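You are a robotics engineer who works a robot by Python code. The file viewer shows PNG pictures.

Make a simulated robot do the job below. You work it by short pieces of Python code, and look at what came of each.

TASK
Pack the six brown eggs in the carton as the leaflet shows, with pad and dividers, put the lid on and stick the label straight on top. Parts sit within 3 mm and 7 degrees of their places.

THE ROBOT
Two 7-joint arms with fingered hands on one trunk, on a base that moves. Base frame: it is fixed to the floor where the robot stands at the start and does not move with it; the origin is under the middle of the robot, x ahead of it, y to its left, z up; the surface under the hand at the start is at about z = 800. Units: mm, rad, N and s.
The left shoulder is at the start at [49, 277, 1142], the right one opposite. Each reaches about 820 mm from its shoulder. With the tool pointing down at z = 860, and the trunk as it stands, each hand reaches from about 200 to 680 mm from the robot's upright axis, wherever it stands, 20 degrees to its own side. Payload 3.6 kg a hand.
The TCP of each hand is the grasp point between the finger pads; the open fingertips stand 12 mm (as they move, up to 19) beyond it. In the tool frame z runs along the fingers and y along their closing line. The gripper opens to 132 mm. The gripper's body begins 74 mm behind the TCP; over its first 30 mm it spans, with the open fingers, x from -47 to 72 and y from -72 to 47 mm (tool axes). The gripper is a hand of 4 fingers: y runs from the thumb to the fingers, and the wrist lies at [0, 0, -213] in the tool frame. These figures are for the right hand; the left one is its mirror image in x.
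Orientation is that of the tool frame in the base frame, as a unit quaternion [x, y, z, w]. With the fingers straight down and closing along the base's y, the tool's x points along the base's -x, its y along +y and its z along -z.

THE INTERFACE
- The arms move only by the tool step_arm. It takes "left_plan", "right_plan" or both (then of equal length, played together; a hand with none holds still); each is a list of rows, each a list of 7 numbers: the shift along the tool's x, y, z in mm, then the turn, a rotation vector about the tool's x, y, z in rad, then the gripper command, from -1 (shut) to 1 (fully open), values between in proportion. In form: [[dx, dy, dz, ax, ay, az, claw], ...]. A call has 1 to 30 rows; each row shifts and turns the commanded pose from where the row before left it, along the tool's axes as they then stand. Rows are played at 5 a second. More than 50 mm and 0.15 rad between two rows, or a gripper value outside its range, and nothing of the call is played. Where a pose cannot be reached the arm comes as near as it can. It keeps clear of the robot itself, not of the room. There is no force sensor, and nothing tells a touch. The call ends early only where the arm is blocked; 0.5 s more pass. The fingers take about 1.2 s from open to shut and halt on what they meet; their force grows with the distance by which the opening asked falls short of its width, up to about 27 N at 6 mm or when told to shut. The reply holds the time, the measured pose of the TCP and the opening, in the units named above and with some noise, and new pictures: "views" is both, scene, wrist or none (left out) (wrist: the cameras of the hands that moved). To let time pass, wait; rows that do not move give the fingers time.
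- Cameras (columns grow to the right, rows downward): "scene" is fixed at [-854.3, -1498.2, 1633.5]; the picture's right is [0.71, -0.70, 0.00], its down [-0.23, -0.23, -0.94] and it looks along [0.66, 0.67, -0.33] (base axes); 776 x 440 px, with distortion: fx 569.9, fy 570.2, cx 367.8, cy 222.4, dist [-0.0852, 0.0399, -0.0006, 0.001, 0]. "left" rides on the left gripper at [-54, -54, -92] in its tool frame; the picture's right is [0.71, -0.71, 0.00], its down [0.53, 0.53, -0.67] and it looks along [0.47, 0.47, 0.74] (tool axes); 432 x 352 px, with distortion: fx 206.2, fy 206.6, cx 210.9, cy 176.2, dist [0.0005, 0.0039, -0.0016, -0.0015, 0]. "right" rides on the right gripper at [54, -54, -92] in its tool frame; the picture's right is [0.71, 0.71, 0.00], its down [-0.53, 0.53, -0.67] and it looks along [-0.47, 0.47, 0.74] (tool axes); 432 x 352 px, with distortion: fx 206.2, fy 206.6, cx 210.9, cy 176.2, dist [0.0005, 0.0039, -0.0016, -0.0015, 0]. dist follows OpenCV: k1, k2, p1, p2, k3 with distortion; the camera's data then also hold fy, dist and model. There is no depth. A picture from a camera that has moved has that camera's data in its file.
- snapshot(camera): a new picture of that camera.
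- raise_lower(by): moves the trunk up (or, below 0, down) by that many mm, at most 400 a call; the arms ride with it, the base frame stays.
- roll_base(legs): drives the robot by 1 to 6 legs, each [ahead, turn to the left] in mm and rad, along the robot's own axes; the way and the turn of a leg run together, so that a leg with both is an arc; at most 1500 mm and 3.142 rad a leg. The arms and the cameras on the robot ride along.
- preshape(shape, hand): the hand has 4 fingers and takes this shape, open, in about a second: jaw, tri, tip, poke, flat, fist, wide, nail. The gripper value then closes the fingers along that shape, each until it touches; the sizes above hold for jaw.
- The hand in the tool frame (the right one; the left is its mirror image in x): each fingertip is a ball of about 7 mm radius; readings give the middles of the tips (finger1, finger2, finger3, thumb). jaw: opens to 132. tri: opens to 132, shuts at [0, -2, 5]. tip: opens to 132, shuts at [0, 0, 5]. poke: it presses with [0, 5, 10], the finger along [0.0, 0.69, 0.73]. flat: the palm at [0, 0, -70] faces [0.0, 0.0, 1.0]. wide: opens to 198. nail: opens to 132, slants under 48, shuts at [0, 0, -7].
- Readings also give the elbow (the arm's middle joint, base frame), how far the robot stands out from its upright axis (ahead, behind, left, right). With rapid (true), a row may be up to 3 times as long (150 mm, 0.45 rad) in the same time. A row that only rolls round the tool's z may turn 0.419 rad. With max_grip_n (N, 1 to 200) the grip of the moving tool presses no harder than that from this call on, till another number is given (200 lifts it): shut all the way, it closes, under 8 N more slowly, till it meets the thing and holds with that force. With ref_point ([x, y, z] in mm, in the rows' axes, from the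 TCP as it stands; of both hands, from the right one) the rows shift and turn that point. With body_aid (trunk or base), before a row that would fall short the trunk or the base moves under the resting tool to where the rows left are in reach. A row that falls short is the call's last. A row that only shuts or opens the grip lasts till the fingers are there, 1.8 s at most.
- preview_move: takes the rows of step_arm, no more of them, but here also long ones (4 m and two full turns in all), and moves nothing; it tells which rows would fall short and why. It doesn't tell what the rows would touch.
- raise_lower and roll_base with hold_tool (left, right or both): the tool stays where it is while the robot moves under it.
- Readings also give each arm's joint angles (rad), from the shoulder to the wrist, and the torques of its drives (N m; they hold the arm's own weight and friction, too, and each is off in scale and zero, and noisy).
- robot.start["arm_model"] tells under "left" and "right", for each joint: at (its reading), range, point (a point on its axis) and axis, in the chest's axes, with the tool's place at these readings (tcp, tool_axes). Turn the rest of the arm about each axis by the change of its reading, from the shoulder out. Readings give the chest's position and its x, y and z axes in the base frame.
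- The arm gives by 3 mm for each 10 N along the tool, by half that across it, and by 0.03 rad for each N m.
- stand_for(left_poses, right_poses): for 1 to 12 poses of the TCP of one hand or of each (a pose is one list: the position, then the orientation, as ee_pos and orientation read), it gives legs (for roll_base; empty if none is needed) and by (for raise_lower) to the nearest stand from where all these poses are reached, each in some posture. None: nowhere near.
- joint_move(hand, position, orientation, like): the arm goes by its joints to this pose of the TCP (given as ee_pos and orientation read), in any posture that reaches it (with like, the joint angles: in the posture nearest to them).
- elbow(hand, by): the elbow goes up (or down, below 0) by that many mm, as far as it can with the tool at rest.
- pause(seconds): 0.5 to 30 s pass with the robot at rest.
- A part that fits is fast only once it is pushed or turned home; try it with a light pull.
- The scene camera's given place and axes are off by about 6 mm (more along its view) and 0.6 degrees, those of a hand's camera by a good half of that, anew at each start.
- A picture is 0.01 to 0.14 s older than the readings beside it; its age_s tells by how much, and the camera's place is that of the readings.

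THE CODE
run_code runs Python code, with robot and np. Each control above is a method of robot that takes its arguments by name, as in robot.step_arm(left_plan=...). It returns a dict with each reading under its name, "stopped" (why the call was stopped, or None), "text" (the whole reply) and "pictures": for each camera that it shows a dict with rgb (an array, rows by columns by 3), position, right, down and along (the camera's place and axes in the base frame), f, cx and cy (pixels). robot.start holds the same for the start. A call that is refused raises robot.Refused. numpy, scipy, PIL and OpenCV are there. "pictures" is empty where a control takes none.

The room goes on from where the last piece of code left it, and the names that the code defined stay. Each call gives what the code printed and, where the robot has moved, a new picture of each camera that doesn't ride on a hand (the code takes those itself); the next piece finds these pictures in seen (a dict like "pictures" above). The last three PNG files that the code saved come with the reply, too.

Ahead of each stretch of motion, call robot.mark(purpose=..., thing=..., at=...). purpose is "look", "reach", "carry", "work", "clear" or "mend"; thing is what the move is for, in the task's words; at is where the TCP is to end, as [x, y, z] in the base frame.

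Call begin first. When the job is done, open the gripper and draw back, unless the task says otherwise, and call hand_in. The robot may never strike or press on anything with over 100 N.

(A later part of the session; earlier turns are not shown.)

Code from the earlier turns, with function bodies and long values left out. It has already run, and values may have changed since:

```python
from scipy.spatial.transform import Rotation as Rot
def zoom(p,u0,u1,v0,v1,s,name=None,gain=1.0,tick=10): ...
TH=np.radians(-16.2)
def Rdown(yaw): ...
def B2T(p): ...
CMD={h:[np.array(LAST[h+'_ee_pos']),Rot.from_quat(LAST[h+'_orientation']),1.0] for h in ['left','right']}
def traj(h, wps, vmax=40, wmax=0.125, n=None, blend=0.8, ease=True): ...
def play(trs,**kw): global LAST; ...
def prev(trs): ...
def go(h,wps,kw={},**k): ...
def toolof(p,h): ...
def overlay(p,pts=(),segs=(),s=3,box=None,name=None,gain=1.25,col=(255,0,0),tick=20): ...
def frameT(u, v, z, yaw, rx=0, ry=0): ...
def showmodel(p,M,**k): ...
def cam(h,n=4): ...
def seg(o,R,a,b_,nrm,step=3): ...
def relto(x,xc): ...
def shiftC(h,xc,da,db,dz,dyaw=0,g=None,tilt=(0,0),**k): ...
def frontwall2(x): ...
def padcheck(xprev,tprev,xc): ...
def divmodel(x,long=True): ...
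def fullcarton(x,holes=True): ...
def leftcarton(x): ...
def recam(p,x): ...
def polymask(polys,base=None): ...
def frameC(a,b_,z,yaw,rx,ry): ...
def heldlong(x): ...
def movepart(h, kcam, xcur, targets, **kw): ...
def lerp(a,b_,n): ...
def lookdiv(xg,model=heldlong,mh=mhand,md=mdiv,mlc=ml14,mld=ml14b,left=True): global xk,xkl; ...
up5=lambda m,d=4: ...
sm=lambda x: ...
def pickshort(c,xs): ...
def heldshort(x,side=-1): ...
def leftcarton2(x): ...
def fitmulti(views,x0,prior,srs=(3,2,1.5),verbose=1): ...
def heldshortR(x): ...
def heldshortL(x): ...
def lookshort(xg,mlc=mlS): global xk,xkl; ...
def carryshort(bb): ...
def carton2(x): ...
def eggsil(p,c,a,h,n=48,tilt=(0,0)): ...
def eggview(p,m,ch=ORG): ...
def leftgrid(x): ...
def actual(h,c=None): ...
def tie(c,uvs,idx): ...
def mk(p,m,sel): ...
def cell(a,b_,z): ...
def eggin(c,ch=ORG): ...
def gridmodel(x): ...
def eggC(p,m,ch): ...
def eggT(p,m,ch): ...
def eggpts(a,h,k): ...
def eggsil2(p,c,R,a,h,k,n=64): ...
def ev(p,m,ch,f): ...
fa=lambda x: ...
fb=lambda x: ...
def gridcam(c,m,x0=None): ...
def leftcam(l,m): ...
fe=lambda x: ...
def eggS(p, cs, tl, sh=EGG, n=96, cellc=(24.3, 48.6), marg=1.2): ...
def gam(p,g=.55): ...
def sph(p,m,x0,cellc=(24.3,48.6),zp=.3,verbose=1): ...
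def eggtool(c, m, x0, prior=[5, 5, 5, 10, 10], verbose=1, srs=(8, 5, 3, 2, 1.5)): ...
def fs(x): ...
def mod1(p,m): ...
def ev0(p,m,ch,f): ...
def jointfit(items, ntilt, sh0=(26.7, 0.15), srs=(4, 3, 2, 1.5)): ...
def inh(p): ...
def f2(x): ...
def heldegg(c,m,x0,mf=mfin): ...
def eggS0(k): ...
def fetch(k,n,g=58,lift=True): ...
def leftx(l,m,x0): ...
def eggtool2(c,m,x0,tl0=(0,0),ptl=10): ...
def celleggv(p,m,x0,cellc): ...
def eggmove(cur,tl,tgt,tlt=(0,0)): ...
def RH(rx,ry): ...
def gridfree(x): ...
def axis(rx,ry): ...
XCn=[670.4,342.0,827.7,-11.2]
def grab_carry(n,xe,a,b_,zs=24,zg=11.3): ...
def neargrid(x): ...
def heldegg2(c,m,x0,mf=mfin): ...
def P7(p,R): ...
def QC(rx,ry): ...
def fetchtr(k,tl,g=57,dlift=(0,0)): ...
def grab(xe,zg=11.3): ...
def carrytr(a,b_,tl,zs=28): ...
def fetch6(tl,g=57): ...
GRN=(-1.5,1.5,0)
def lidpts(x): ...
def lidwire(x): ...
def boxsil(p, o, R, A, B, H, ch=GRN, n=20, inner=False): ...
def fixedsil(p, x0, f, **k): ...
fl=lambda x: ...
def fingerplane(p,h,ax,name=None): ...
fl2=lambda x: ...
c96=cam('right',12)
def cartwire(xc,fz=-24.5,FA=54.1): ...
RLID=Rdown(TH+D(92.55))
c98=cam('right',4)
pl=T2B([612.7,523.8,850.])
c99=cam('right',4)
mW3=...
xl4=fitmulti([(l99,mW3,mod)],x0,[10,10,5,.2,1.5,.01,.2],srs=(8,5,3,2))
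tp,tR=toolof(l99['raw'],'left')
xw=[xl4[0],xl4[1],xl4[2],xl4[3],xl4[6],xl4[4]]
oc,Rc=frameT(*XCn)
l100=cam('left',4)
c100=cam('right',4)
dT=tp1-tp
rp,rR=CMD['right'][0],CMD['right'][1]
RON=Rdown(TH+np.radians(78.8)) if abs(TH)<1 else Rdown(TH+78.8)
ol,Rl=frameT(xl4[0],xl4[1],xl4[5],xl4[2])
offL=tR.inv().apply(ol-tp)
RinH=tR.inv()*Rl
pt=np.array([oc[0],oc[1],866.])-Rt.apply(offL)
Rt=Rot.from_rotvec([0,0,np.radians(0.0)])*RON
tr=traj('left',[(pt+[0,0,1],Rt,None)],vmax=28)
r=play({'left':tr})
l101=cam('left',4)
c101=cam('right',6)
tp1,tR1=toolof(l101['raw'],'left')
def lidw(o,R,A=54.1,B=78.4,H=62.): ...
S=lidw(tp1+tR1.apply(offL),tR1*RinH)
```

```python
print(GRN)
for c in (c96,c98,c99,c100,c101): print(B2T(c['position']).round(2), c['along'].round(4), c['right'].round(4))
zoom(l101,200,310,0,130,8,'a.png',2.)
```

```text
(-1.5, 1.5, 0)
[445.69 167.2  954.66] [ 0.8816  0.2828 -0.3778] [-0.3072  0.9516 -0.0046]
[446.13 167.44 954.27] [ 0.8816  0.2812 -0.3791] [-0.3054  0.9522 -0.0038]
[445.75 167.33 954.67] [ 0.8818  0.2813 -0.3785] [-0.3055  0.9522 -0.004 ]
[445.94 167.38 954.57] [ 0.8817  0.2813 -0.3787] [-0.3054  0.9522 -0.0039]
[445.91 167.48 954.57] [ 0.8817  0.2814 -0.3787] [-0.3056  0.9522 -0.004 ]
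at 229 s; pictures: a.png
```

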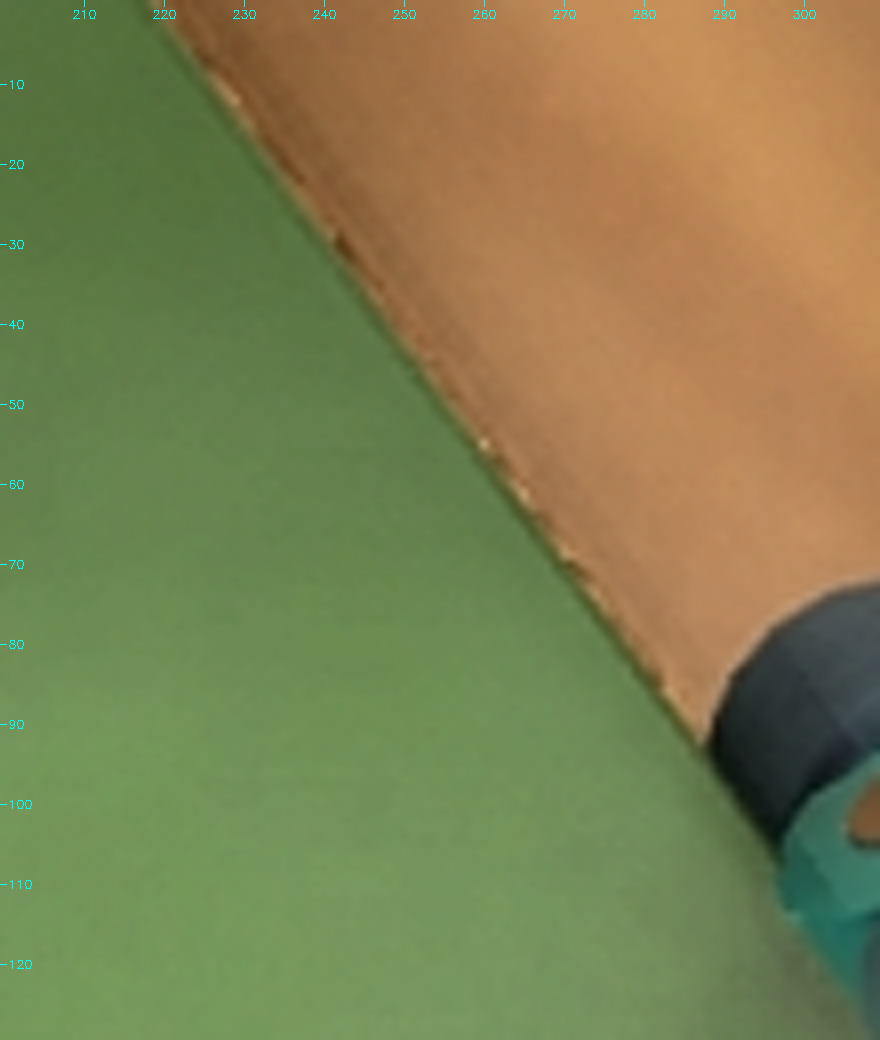

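```python
cR=dict(c101)
for k in ['position','right','down','along']: cR[k]=np.mean([c[k] for c in (c98,c99,c100,c101)],0)
def withpic(c,base=cR):
    q=dict(base); q['rgb']=c['rgb']; return q
# carton edges as seen by the observer
def cartmod(x,A=50.1,B=74.4):
    o,R=frameT(*x[:4]); M=[]
    LUM=(.33,.33,.33)
    M.append((*seg(o,R,(-A,-B,-22),(-A,-B,-2),(0,1,0),-14),-1,'step',LUM))
    M.append((*seg(o,R,(A,-B,-20),(A,-B,-2),(1,0,0),-12),0,'step',LUM))
    M.append((*seg(o,R,(-A,B,-20),(-A,B,-2),(0,1,0),-12),1,'step',LUM))
    for a0,a1 in ((-A+1,-A+8),(-12,-4),(4,12),(A-9,A-2)): M.append((*seg(o,R,(a0,-B,0),(a1,-B,0),(0,0,1),-6),-1,'step',LUM))
    M.append((*seg(o,R,(0,-B,-16),(0,-B,-3),(1,0,0),-10),1,'ridge',(0,0,1)))
    for b in (-24.3,24.3): M.append((*seg(o,R,(-A-.8,b,-16),(-A-.8,b,-3),(0,1,0),-10),1,'ridge',(0,0,1)))
    return M
for c in (c98,c100,c101):
    p=withpic(c)
    xc_=fitmulti([(p,None,cartmod)],np.array(XCn,float),[1,1,.5,.3],srs=(2,1.5))
overlay(withpic(c100),pts=np.vstack([m[0] for m in cartmod(xc_)]),s=8,box=(150,290,100,200),name='b.png',gain=1.8)
zoom(c100,150,290,100,200,8,'a.png',1.8)
```

```text
fit [672.07 343.23 827.83 -11.36] sd [0.3  0.24 0.27 0.09] [(14, -0.0), (4, -0.2), 0, (6, -0.0), (4, 0.0), (6, 0.1), (6, -0.1), (10, 0.2), (10, 0.4), (10, -0.1)]
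fit [671.51 343.05 827.74 -11.25] sd [0.25 0.21 0.25 0.07] [(14, -0.0), (6, -0.1), (12, -0.2), (6, -0.2), (5, 0.4), (6, 0.1), (6, 0.0), (10, 0.1), (10, 0.6), (10, 0.2)]
fit [671.21 342.35 827.39 -11.51] sd [0.23 0.18 0.23 0.07] [(14, -0.0), (12, -0.1), (12, -0.2), (6, -0.6), (5, 0.1), (6, -0.0), (6, 0.2), (10, 0.2), (10, 0.6), (10, 0.3)]
at 229 s; pictures: b.png, a.png
```

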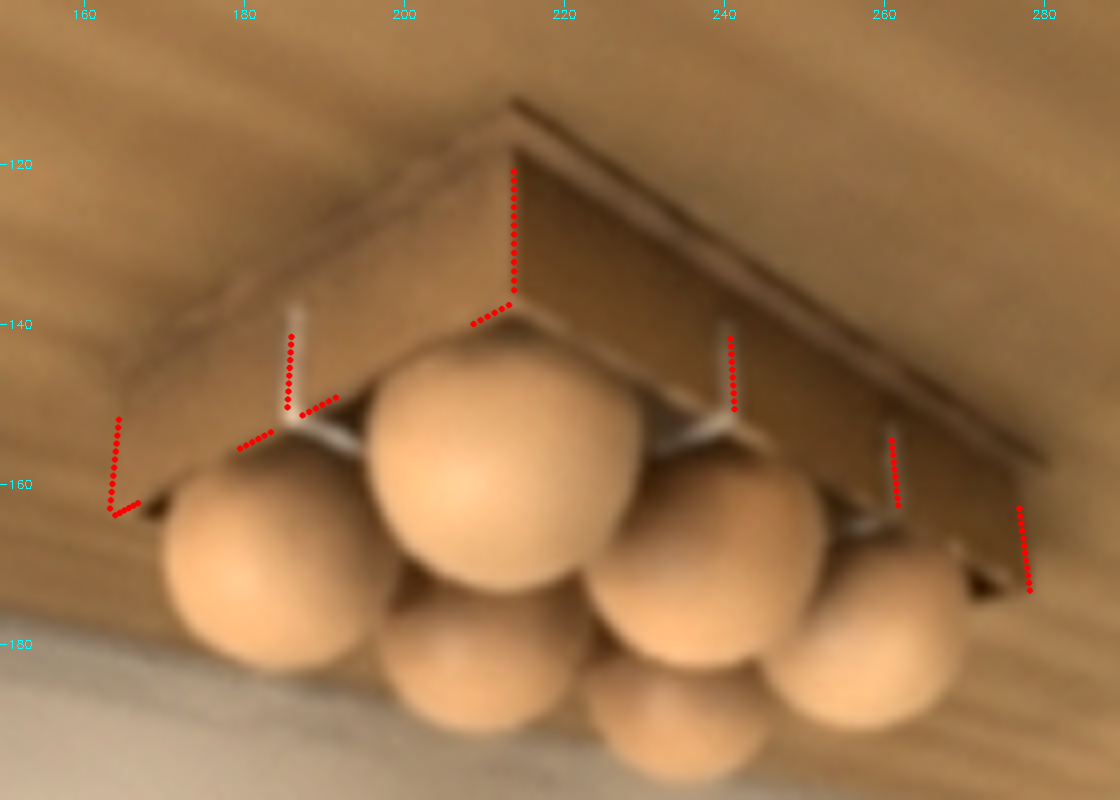

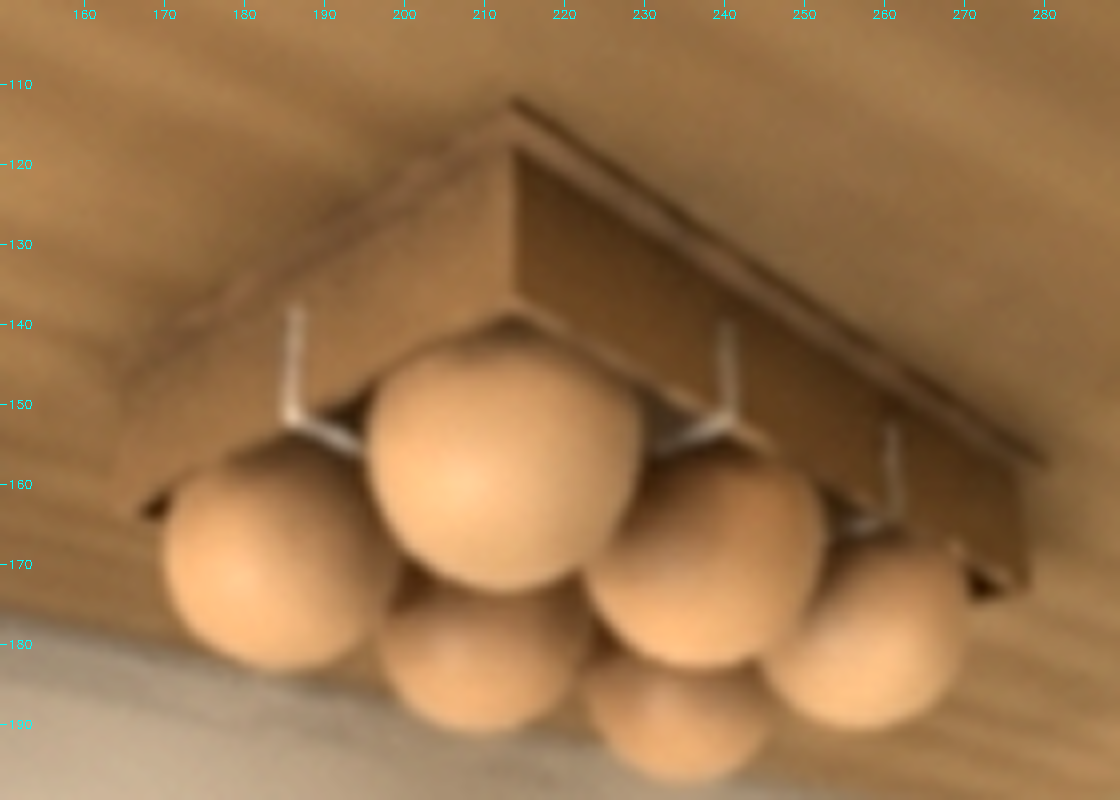

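```python
LUM=(.33,.33,.33)
def cartmod(x,A=50.1,B=74.4):
    o,R=frameT(*x[:4]); M=[]; t,fz,FA=x[4:7]
    M.append((*seg(o,R,(-A,-B,-22),(-A,-B,-2),(0,1,0),-14),-1,'step',LUM))
    M.append((*seg(o,R,(-A,B,-20),(-A,B,-2),(0,1,0),-12),1,'step',LUM))
    for a0,a1 in ((-A+4,-A+10),(-12,-4),(A-9,A-4)): M.append((*seg(o,R,(a0,-B+t,0),(a1,-B+t,0),(0,0,1),-6),-1,'step',LUM))
    M.append((*seg(o,R,(-A,-B+3,0),(-A,-32,0),(0,0,1),-16),1,'step',LUM))
    M.append((*seg(o,R,(-A,-B+3,fz),(-A,B-5,fz),(0,0,1),-30),-1,'step',LUM))
    M.append((*seg(o,R,(-FA,-B+3,(fz-27.7)/2),(-FA,B-5,(fz-27.7)/2),(0,0,1),-30),-1,'ridge',LUM))
    M.append((*seg(o,R,(0,-B,-16),(0,-B,-3),(1,0,0),-10),1,'ridge',(0,0,1)))
    for b in (-24.3,24.3): M.append((*seg(o,R,(-A-.4,b,-16),(-A-.4,b,-3),(0,1,0),-10),1,'ridge',(0,0,1)))
    return M
for c in (c98,c99,c100):
    p=withpic(c)
    xc_=fitmulti([(p,None,cartmod)],np.r_[XCn,2,-25,54.5],[1.5,1.5,.5,.3,.5,.7,.7],srs=(2,1.5))
def flid(x):
    o,R=frameT(x[0],x[1],x[2],x[3]); R=R*Rot.from_rotvec(np.radians([x[4],x[5],0])); return o,R,50.1+x[6],74.4+x[6]+x[8],x[7]
def lidmodR(x):
    o,R,A,B,H=flid(x); M=[]
    M.append((*seg(o,R,(-A+2,-B,0),(A-2,-B,0),(0,0,-1),-30),-1,'step',GRN))
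    M.append((*seg(o,R,(-A,-B+2,0),(-A,B-2,0),(0,0,-1),-30),-1,'step',GRN))
    M.append((*seg(o,R,(A,-B,2),(A,-B,H-2),(1,0,0),-30),-1,'step',GRN))
    M.append((*seg(o,R,(-A,B,2),(-A,B,H-2),(0,1,0),-30),-1,'step',GRN))
    M.append((*seg(o,R,(-A,-B,2),(-A,-B,H-2),(0,1,0),-30),-1,'step',(0,1,0)))
    M.append((*seg(o,R,(-A,-B+2,H),(-A,-15,H),(0,0,1),-20),1,'step',(0,1,0)))
    M.append((*seg(o,R,(A,-20,H),(A,B-2,H),(0,0,1),-20),-1,'step',GRN))
    M.append((*seg(o,R,(A-2,B,H),(0,B,H),(0,0,1),-10),-1,'step',GRN))
    return M
mRo=polymask([[(130,205),(162,205),(162,352),(130,352)],[(262,205),(300,205),(300,352),(262,352)],[(160,212),(199,212),(199,300),(160,300)],[(250,212),(270,212),(270,300),(250,300)]])
def lidmodL(x):
    o,R,A,B,H=flid(x); M=[]
    for a,b_,n_ in (((-A,-B+2,H),(-A,B-2,H),(-1,0,0)),((A,-B+2,H),(A,B-2,H),(1,0,0)),((-A+2,-B,H),(A-2,-B,H),(0,-1,0)),((-A+2,B,H),(A-2,B,H),(0,1,0))):
        M.append((*seg(o,R,a,b_,n_,-50),-1,'step',GRN))
    return M
x0=np.array([670.4,342,865,-11.2,0,0,4,62,0])
xr=fitmulti([(withpic(c101),mRo,lidmodR)],x0,[3,3,3,2,2,2,1,2,.2],srs=(4,3,2,1.5))
xj=fitmulti([(withpic(c101),mRo,lidmodR),(l101,mW3,lidmodL)],xr,[3,3,3,2,2,2,1,2,.2],srs=(4,3,2,1.5))
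showmodel(withpic(c101),lidmodR(xj),s=6,box=(130,310,100,270),name='b.png',gain=1.6)
showmodel(l101,lidmodL(xj),s=2.5,name='a.png',gain=1.6)
```

```text
fit [670.81 342.79 825.74 -11.14   2.95 -25.49  55.12] sd [0.33 0.28 0.29 0.07 0.22 0.19 0.13] [(14, 0.0), 0, (6, -0.2), (6, -0.2), (6, 0.1), (15, 0.2), (30, 0.0), (30, 0.0), (10, 0.2), (10, 0.4), (10, 0.1)]
fit [671.   342.67 825.49 -11.19   2.78 -25.58  55.21] sd [0.34 0.29 0.29 0.07 0.23 0.19 0.13] [(14, 0.0), 0, (6, -0.3), (6, -0.2), (6, 0.2), (16, 0.2), (30, 0.0), (30, 0.0), (10, 0.2), (10, 0.4), (10, 0.1)]
fit [671.   342.85 825.57 -11.18   2.73 -25.7   55.25] sd [0.28 0.27 0.27 0.06 0.23 0.18 0.13] [(14, -0.0), (12, 0.0), (6, -0.2), (6, -0.3), (6, 0.1), (15, 0.1), (30, 0.0), (30, -0.0), (10, 0.2), (10, 0.4), (10, 0.2)]
fit [671.53 343.24 863.65 -11.36  -0.82   0.29   3.01  61.41  -0.01] sd [1.84 1.37 0.74 0.07 0.07 0.08 0.51 0.51 0.2 ] [(30, 0.0), (30, -0.1), (10, 0.0), (6, -0.0), (30, 0.0), (17, -0.0), (15, 0.0), (7, 0.1)]
fit [671.47 343.25 863.67 -11.38  -0.84   0.26   2.94  61.41   0.1 ] sd [0.11 0.08 0.11 0.06 0.07 0.07 0.07 0.12 0.08] [(30, 0.0), (30, -0.1), (10, 0.0), (6, -0.0), (30, 0.0), (17, -0.0), (15, 0.0), (7, 0.1), 0, (13, 0.0), 0, (7, -0.0)]
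at 229 s; pictures: b.png, a.png
```

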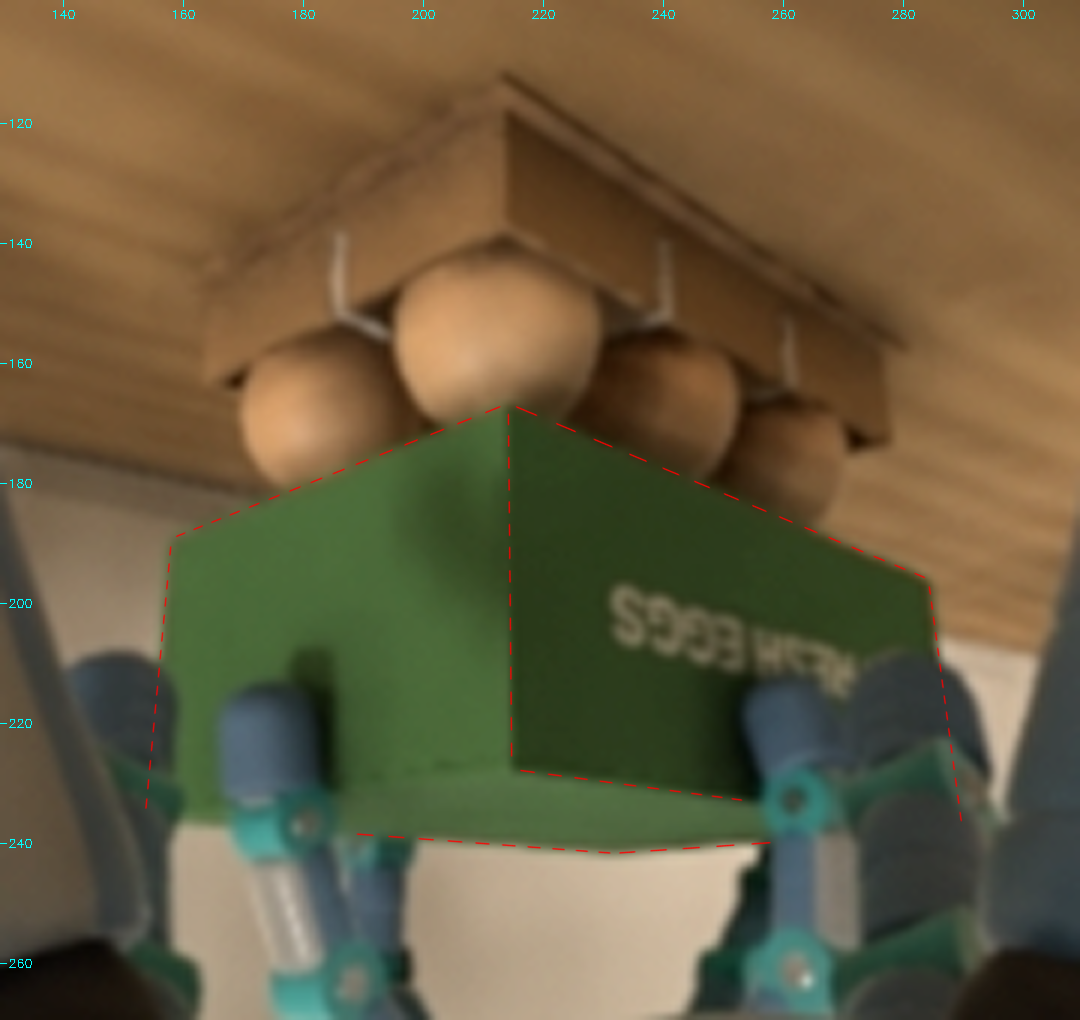

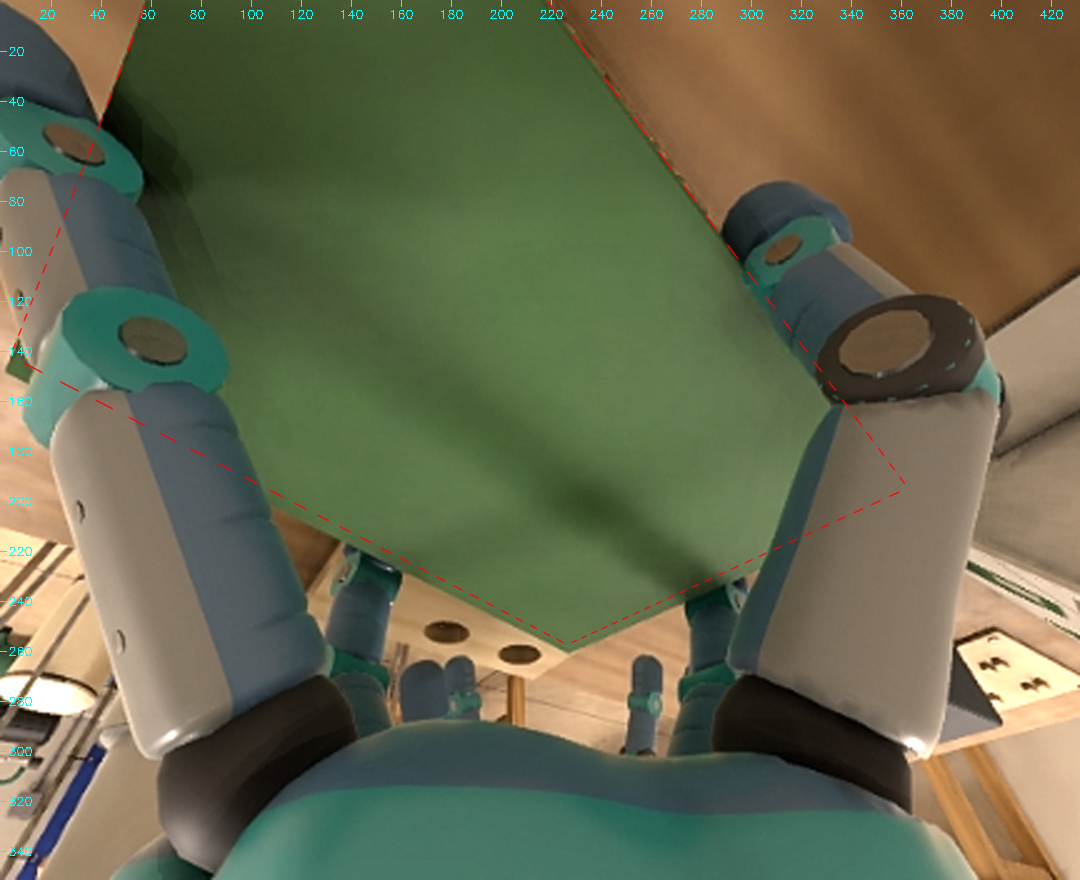

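```python
def moved(M,c0,d):
    # the same as correcting the camera at c0 by the inverse of d
    Q=Rot.from_rotvec(np.radians(d[3:6]))
    return [(c0+Q.apply(m[0]-c0)+d[:3],Q.apply(m[1]),Q.apply(m[2]),*m[3:]) for m in M]
def joint(cc,ll,xl0,base=None,verbose=1,mpr=1.):
    # x: lid 9, carton 7, right cam 6, left cam 6
    p=withpic(cc); pc=withpic(c100) if base is None else base
    V=[(p,mRo,lambda x:moved(lidmodR(x[:9]),p['position'],x[16:22])),
       (pc,None,lambda x:moved(cartmod(x[9:16]),p['position'],x[16:22])),
       (ll,mW3,lambda x:moved(lidmodL(x[:9]),ll['position'],x[22:28]))]
    x0=np.r_[xl0,XCn,2.7,-25.5,55.2,DR0,np.zeros(6)]
    pr=np.r_[3,3,3,2,2,2,mpr,1,.2, .6,.6,.4,.2,.5,.5,.5, 1,1,1,.3,.3,.2, .5,.5,.5,.15,.15,.15]
    x=fitmulti(V,x0,pr,srs=(4,3,2,1.5),verbose=verbose)
    o,R=frameT(*x[9:13]); ol_,Rl_,*_=flid(x[:9])
    print('lid in carton',R.inv().apply(ol_-o).round(2),((R.inv()*Rl_).as_rotvec()*57.3).round(2),'m',x[6].round(2),'H',x[7].round(2))
    return x
DR0=np.array([0,0,-1.5,0,0,0])
xj=joint(c101,l101,np.array([670.4,342,865.5,-11.3,-.5,0,3.5,61.8,0]))
showmodel(l101,moved(lidmodL(xj[:9]),l101['position'],xj[22:28]),s=2.5,name='a.png',gain=1.6)
```

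```text
fit [671.14 342.35 866.54 -11.38  -0.59   0.2    3.23  61.53  -0.21 670.83 342.21 827.65 -11.2    3.11 -25.4   55.15   1.65   0.78  -1.95  -0.08   0.21   0.06  -0.07  -0.14
   0.06   0.08  -0.01  -0.01] sd [0.43 0.43 0.42 0.11 0.11 0.14 0.14 0.17 0.12 0.49 0.45 0.33 0.12 0.25 0.18 0.13 0.6  0.58 0.55 0.12 0.12 0.1  0.48 0.41 0.38 0.12 0.12 0.1 ] [(30, 0.0), (30, -0.1), (10, 0.0), (6, -0.0), (30, -0.0), (17, -0.0), (15, 0.1), (7, 0.2), (14, -0.0), (12, -0.1), (6, -0.1), (6, -0.3), (6, 0.1), (16, 0.0), (30, -0.0), (30, 0.0), (10, 0.1), (10, 0.4), (10, 0.0), (25, -0.0), (12, -0.0), (19, 0.0), (7, -0.0)]
lid in carton [ 0.28  0.2  38.89] [-0.59  0.2  -0.18] m 3.23 H 61.53
at 229 s; pictures: a.png
```

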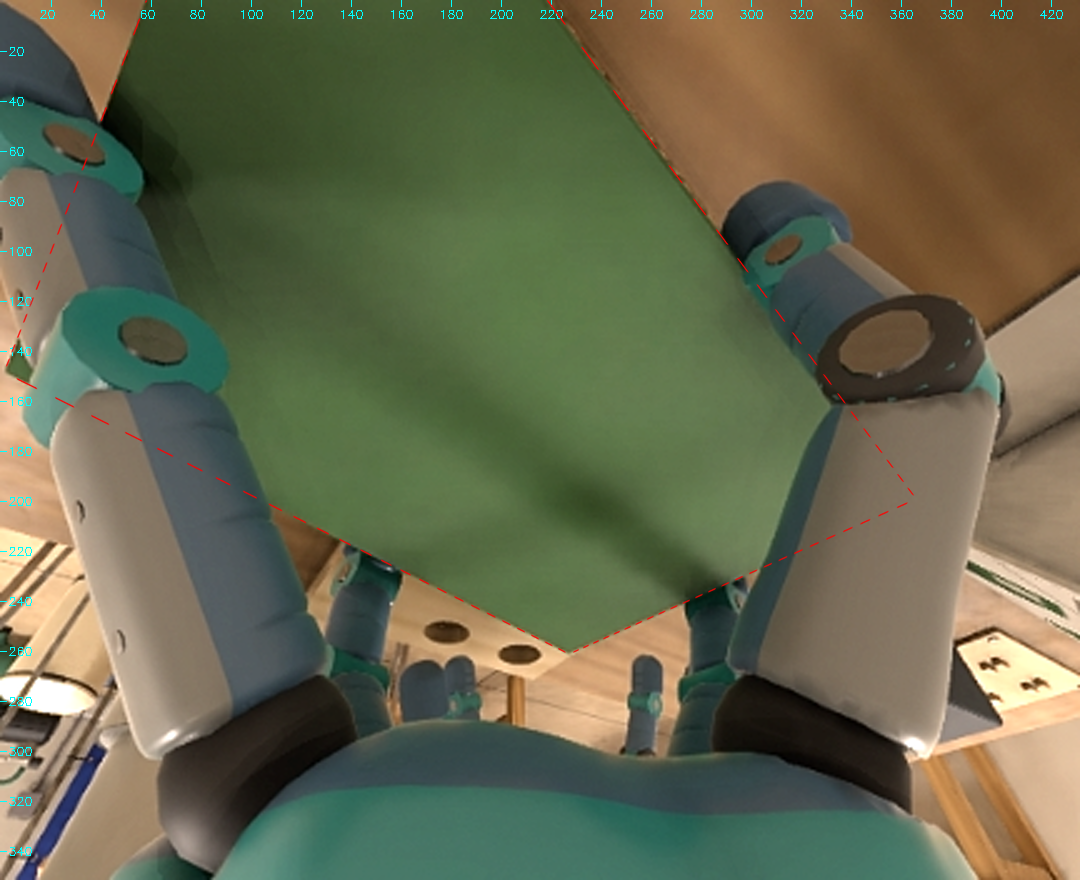

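```python
def lidmove(d,rot=(0,0,0)):
    # shift (carton axes) and turn (deg) about the middle of the lid's lower edge
    p,R=CMD['left'][:2]; o=p+R.apply(offL); Q=Rot.from_rotvec(Rc.apply(np.radians(rot)))
    Rn=Q*R; return o+Rc.apply(d)-Rn.apply(offL),Rn
p1,R1=lidmove([-.65,-.2,-15],(.55,-.15,.18))
p2=p1+[0,0,-20.5]
r=go('left',[(p1,R1,None,8),(p2,R1,None,7)])
l102=cam('left',6); c102=cam('right',6)
x0=xj[:9].copy(); x0[2]-=35.5; x0[4]=0
mRo=polymask([[(130,205),(162,205),(162,352),(130,352)],[(262,205),(300,205),(300,352),(262,352)],[(165,187),(199,187),(199,300),(165,300)],[(248,188),(280,188),(280,300),(248,300)]])
xj2=joint(c102,l102,x0,verbose=1)
showmodel(withpic(c102),moved(lidmodR(xj2[:9])+cartmod(xj2[9:16]),cR['position'],xj2[16:22]),s=7,box=(140,300,100,240),name='b.png',gain=1.6)
zoom(c102,140,300,100,240,7,'a.png',1.8)
```

```text
left t 231.4 T [668.8 335.8 882.4] err [-0.2 -1.8  0.3] rot [-0.1  0.  -0.4] gap 125.7 q [1.391, 0.065, -1.428, 0.819, -1.682, 1.326, 0.813] elbow [ 496.  556. 1171.]
fit [670.13 340.9  832.31 -11.22  -0.17  -0.16   3.22  61.07  -0.4  670.81 342.37 827.96 -11.16   3.17 -25.3   55.1    1.81   0.99  -1.9   -0.14   0.31   0.    -0.14  -0.11
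   0.53   0.18  -0.01   0.06] sd [0.43 0.44 0.45 0.11 0.11 0.14 0.14 0.17 0.12 0.49 0.44 0.33 0.12 0.25 0.18 0.13 0.62 0.59 0.54 0.12 0.12 0.1  0.48 0.4  0.37 0.12 0.12 0.1 ] [(30, 0.0), (30, 0.0), (28, -0.0), (24, 0.0), (30, -0.0), (18, -0.0), (15, 0.0), (7, 0.3), (14, -0.0), (12, -0.1), (6, -0.1), (6, -0.3), (6, 0.1), (16, 0.0), (30, -0.0), (30, -0.0), (10, 0.0), (10, 0.3), (10, 0.0), (24, -0.0), (12, -0.0), (19, 0.0), (6, 0.0)]
lid in carton [-0.39 -1.58  4.35] [-0.17 -0.16 -0.05] m 3.22 H 61.07
at 231 s; pictures: scene, b.png, a.png
```

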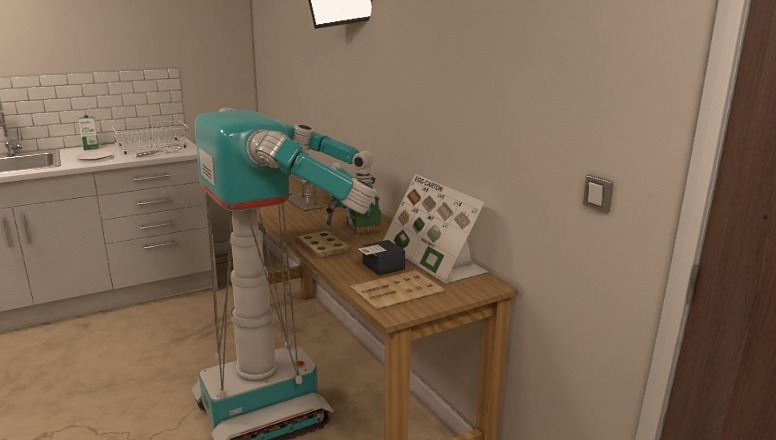

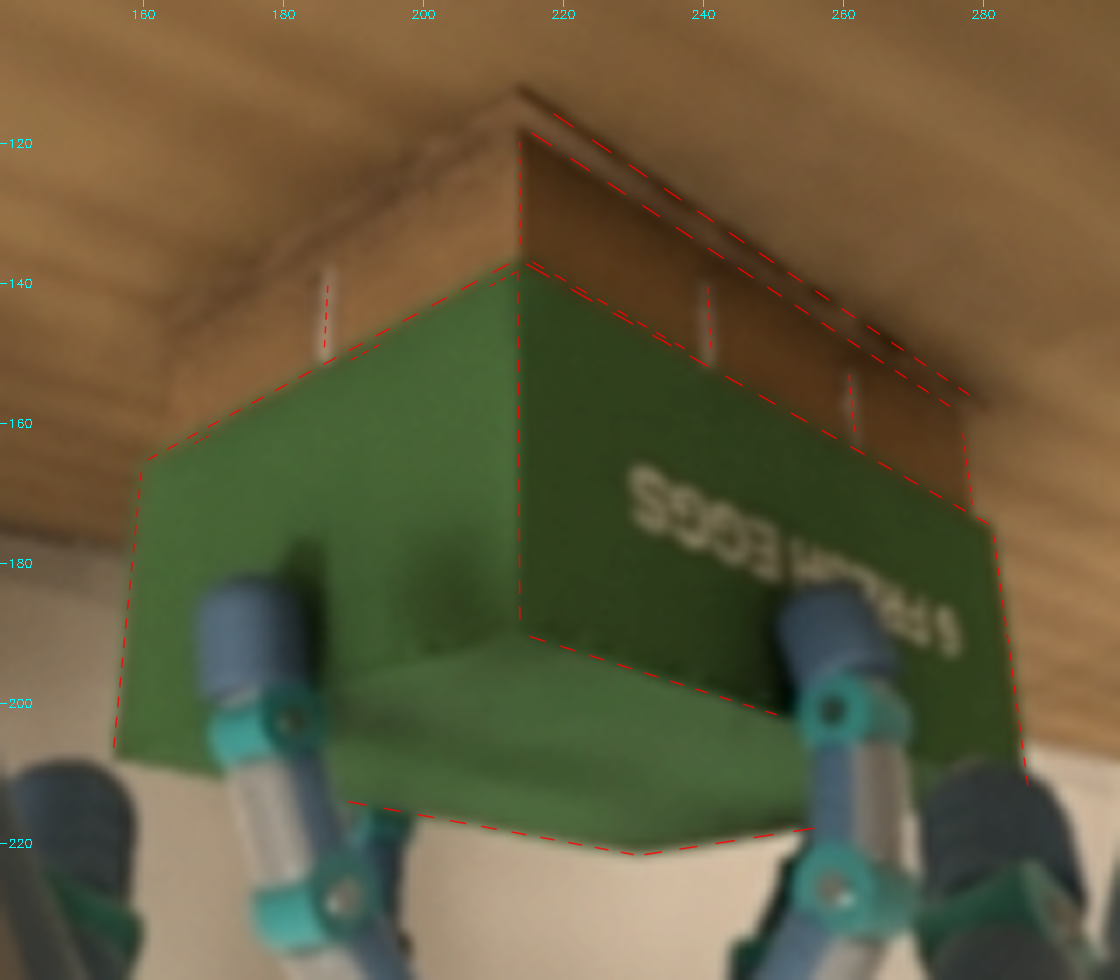

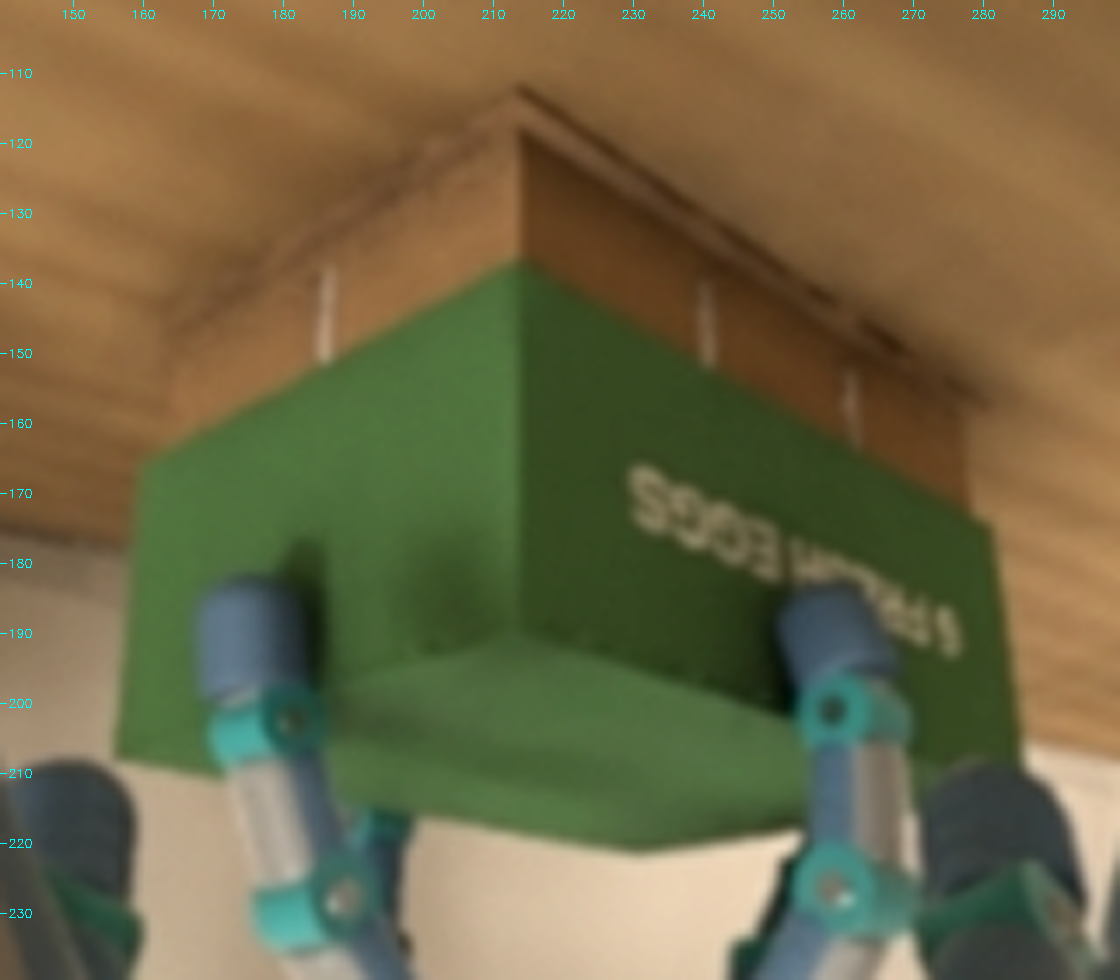

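```python
p1,R1=lidmove([0,1.6,-2.3],(0.1,0.1,0.05))
r=go('left',[(p1,R1,None)],n=2)
l103=cam('left',6); c103=cam('right',6)
x0=xj2[:9].copy(); x0[2]-=2.3; x0[1]+=1
mRo=polymask([[(130,205),(162,205),(162,352),(130,352)],[(262,205),(300,205),(300,352),(262,352)],[(165,184),(199,184),(199,300),(165,300)],[(248,185),(280,185),(280,300),(248,300)]])
xj3=joint(c103,l103,x0,verbose=1)
zoom(c103,140,300,100,240,7,'a.png',1.8)
```

```text
left t 232.3 T [667.6 338.  879.5] err [-1.7 -1.1 -0.3] rot [ 0.1 -0.2  0.1] gap 125.9 q [1.389, 0.065, -1.433, 0.815, -1.688, 1.325, 0.822] elbow [ 495.  556. 1170.]
fit [671.09 343.28 830.14 -10.65   0.05  -0.34   3.37  60.99  -0.49 670.79 342.48 827.95 -11.16   3.18 -25.33  55.12   1.77   0.77  -2.07  -0.1    0.28   0.01  -0.05   0.08
   0.54   0.16   0.03   0.02] sd [0.43 0.44 0.45 0.11 0.11 0.14 0.14 0.17 0.12 0.49 0.44 0.33 0.12 0.25 0.18 0.13 0.62 0.59 0.55 0.12 0.12 0.1  0.48 0.4  0.37 0.12 0.12 0.1 ] [(30, 0.1), (30, -0.0), (29, -0.0), (25, 0.0), (28, 0.0), (17, -0.0), (16, 0.0), (6, -0.0), (14, -0.0), (12, -0.1), (6, -0.1), (6, -0.3), (6, 0.1), (16, 0.0), (30, -0.0), (30, -0.0), (10, 0.0), (10, 0.3), (10, 0.0), (24, 0.0), (12, 0.0), (19, -0.0), (6, 0.0)]
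lid in carton [0.14 0.84 2.19] [ 0.05 -0.34  0.5 ] m 3.37 H 60.99
at 232 s; pictures: scene, a.png
```

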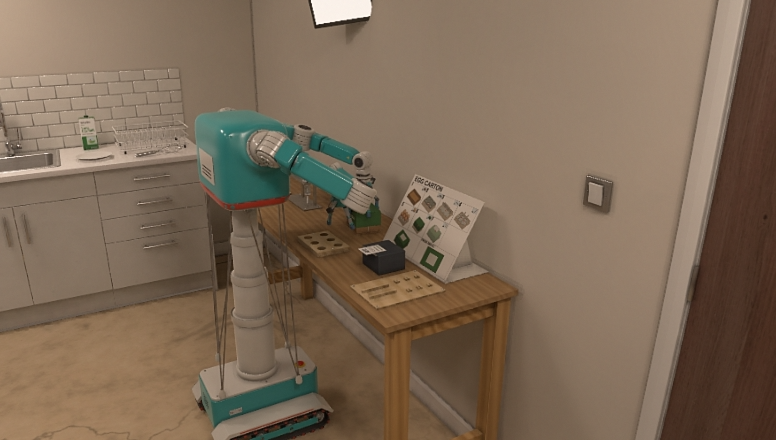

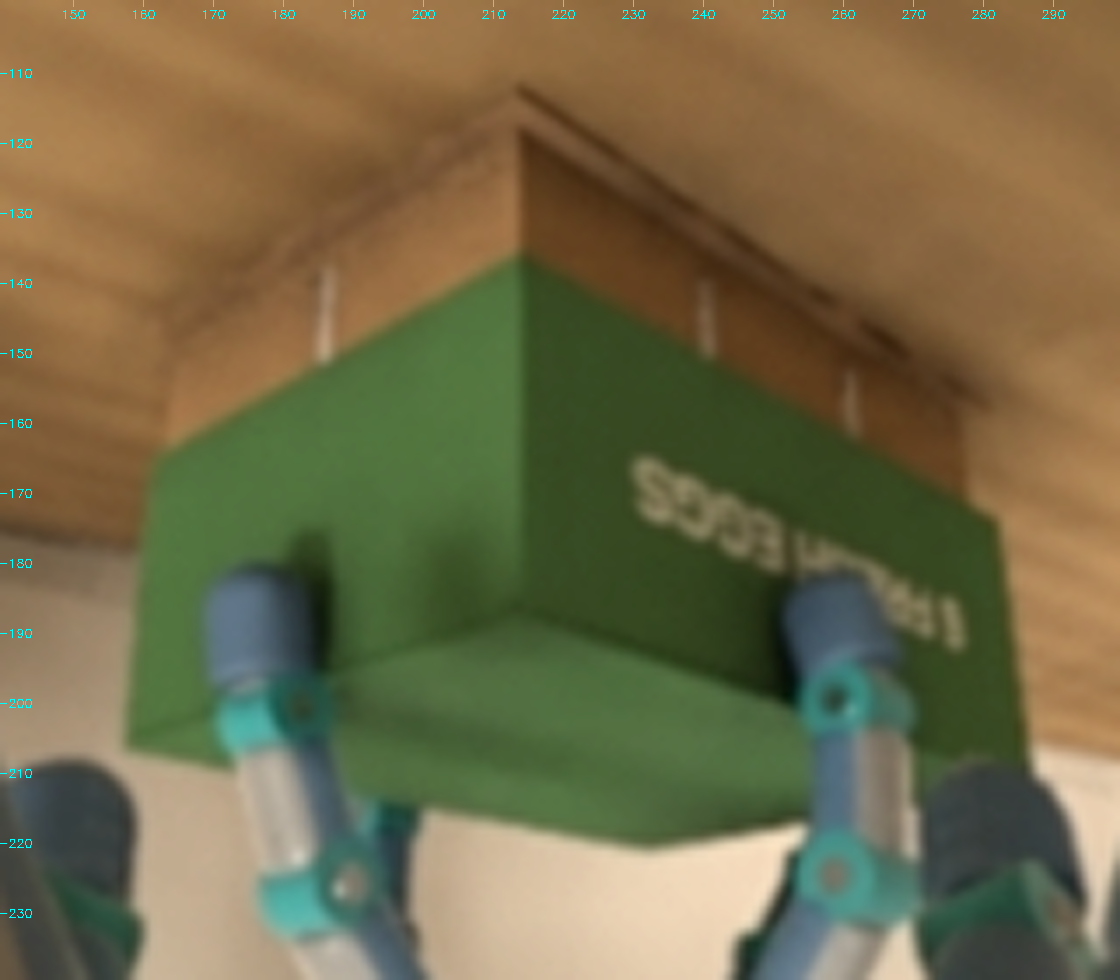

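```python
p1,R1=lidmove([-.45,-.55,-1.0],(0,0.1,-0.2))
r=go('left',[(p1,R1,None)],n=2)
l104=cam('left',6); c104=cam('right',6)
x0=xj3[:9].copy(); x0[2]-=1; x0[8]=0
xj4=joint(c104,l104,x0,verbose=0)
zoom(c104,140,300,100,240,7,'a.png',1.8)
```

```text
left t 233.2 T [667.8 337.4 878.6] err [-1.1 -1.2 -0.2] rot [ 0.  -0.1 -0.2] gap 125.6 q [1.388, 0.059, -1.431, 0.808, -1.684, 1.325, 0.808] elbow [ 494.  552. 1165.]
lid in carton [0.41 0.44 0.88] [-0.49 -0.02 -0.  ] m 3.42 H 61.25
at 233 s; pictures: scene, a.png
```

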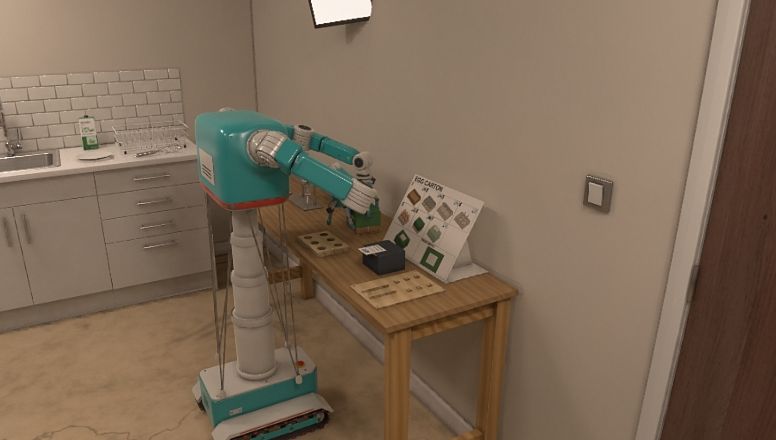

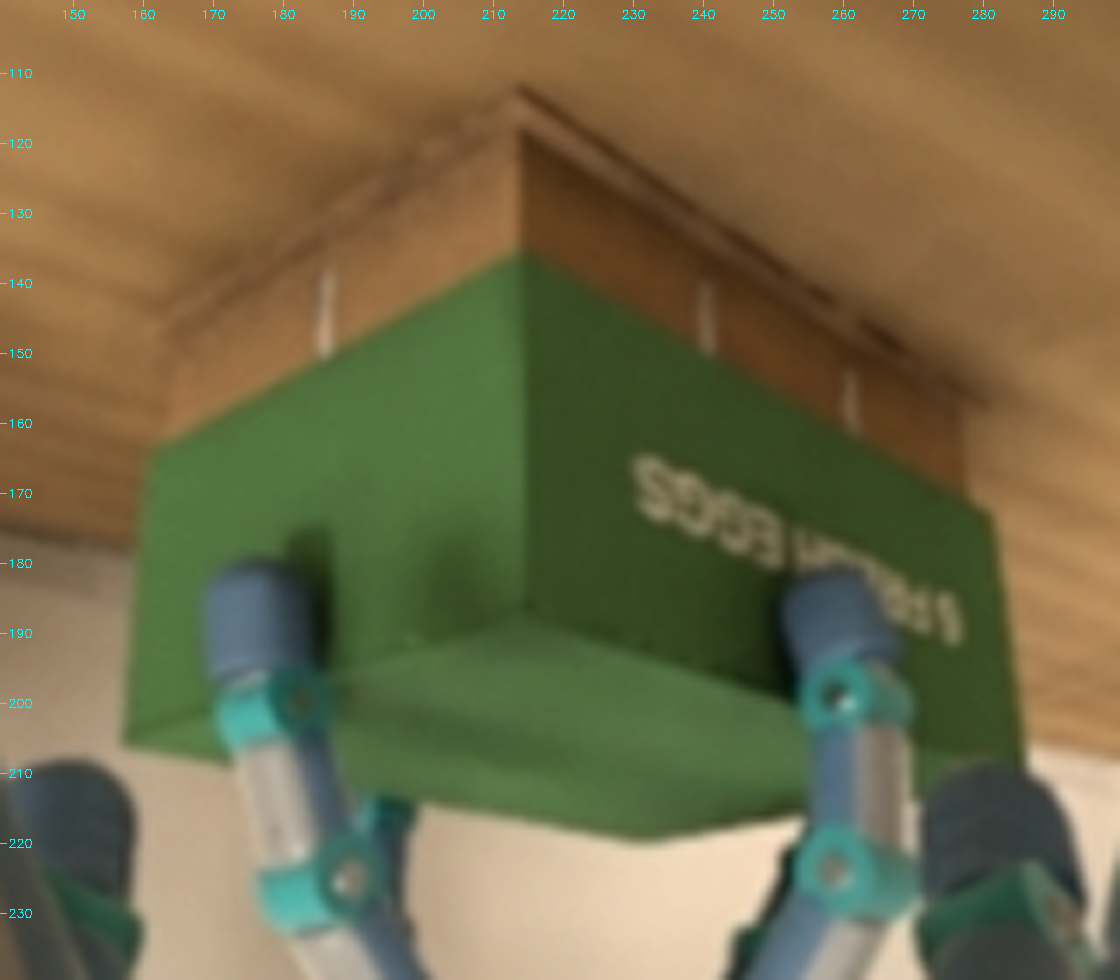

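```python
p1,R1=lidmove([-.45,-.2,-1.0])
p2=p1+[0,0,-4.5]
r=play({'left':[(p1,R1,-1.),(p1+[0,0,-1.2],R1,-1.),(p1+[0,0,-2.7],R1,-1.),(p2,R1,-1.)]})
print(r['left_fingertips'],r['left_joint torques'])
l105=cam('left',6); c105=cam('right',6)
x0=xj4[:9].copy(); x0[2]-=4; x0[8]=0
mRo=polymask([[(130,205),(162,205),(162,352),(130,352)],[(262,205),(300,205),(300,352),(262,352)],[(165,180),(199,180),(199,300),(165,300)],[(248,181),(280,181),(280,300),(248,300)]])
xj5=joint(c105,l105,x0,verbose=0)
zoom(c105,140,300,100,240,7,'a.png',1.8)
```

```text
left t 234.5 T [668.4 337.3 873.1] err [ 0.  -1.2 -0.2] rot [ 0.1 -0.1 -0.2] gap 125.6 q [1.381, 0.049, -1.436, 0.789, -1.689, 1.314, 0.801] elbow [ 493.  552. 1164.]
[[-93.9, -0.4, -7.7], [-0.4, 56.4, 5.7], [78.0, 0.0, 1.7], [0.1, -59.0, 5.9]] [15.52, 2.83, 4.59, -0.64, 0.14, 0.0, -0.18]
lid in carton [ 0.13 -0.36 -5.63] [-0.79 -0.28 -0.11] m 3.36 H 61.22
at 234 s; pictures: scene, a.png
```

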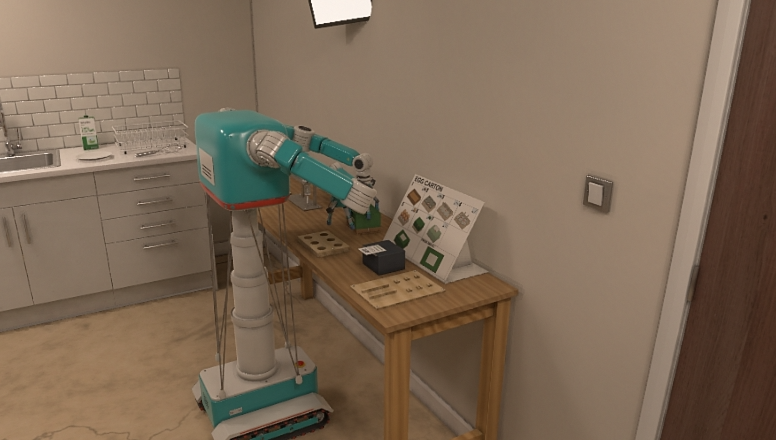

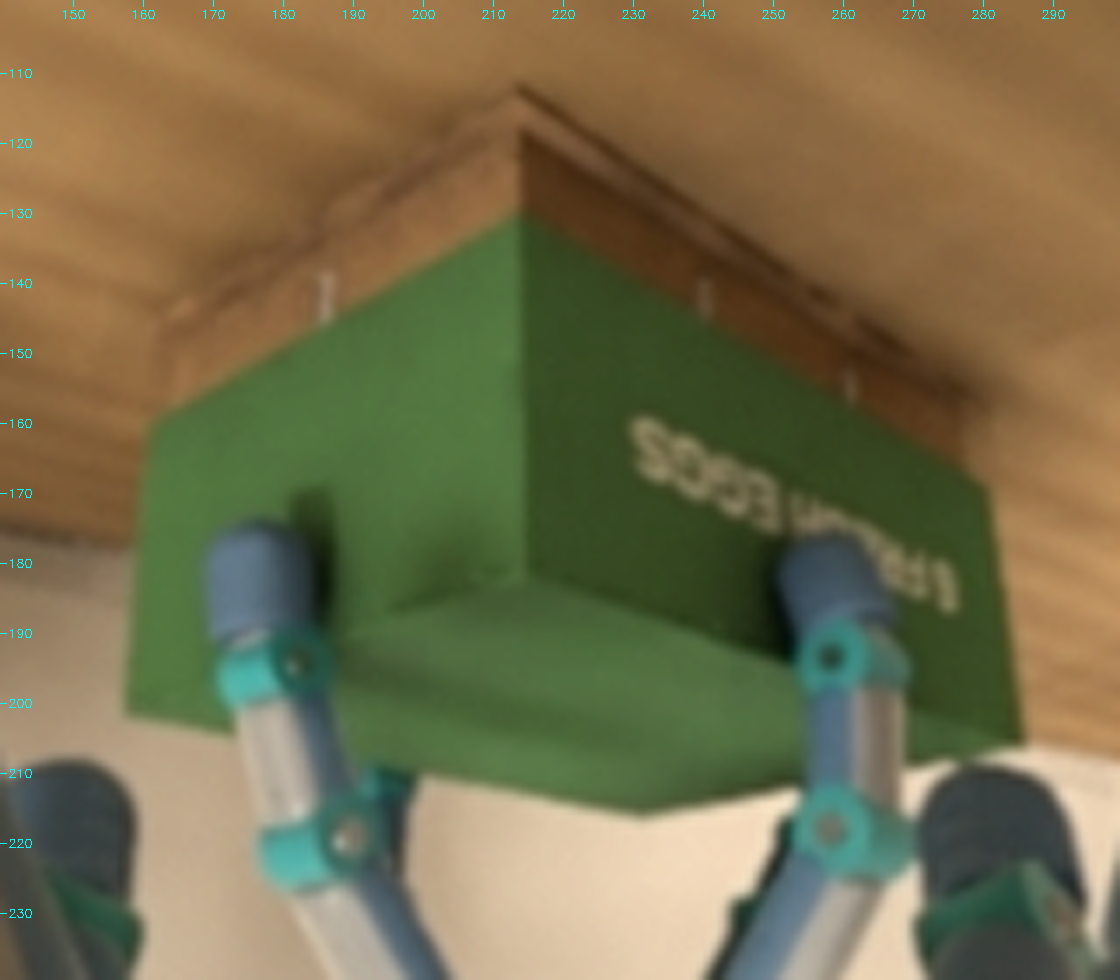

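```python
p1,R1=lidmove([0,0.2,-19.3],(0.3,0.1,0))
r=go('left',[(p1,R1,None)],vmax=5)
print(r['left_fingertips'],r['left_joint torques'])
l106=cam('left',6); c106=cam('right',6)
x0=xj5[:9].copy(); x0[2]-=19; x0[8]=0
mRo=polymask([[(130,205),(162,205),(162,352),(130,352)],[(262,205),(300,205),(300,352),(262,352)],[(165,164),(199,164),(199,300),(165,300)],[(246,165),(280,165),(280,300),(246,300)]])
xj6=joint(c106,l106,x0,verbose=0)
zoom(c106,140,300,90,230,7,'a.png',1.8)
```

```text
left t 236.2 T [667.3 337.9 854.3] err [-1.1 -0.5  0.3] rot [-0.1 -0.2 -0.2] gap 125.4 q [1.354, 0.012, -1.45, 0.723, -1.698, 1.286, 0.77] elbow [ 486.  544. 1158.]
[[-93.9, -0.4, -7.7], [-0.4, 56.4, 5.7], [78.0, 0.0, 1.7], [0.1, -59.0, 5.9]] [15.42, 1.98, 3.47, -1.48, 0.01, 0.07, -0.15]
lid in carton [ -0.97  -0.62 -23.47] [-0.29  0.17 -0.18] m 3.24 H 60.78
at 236 s; pictures: scene, a.png
```

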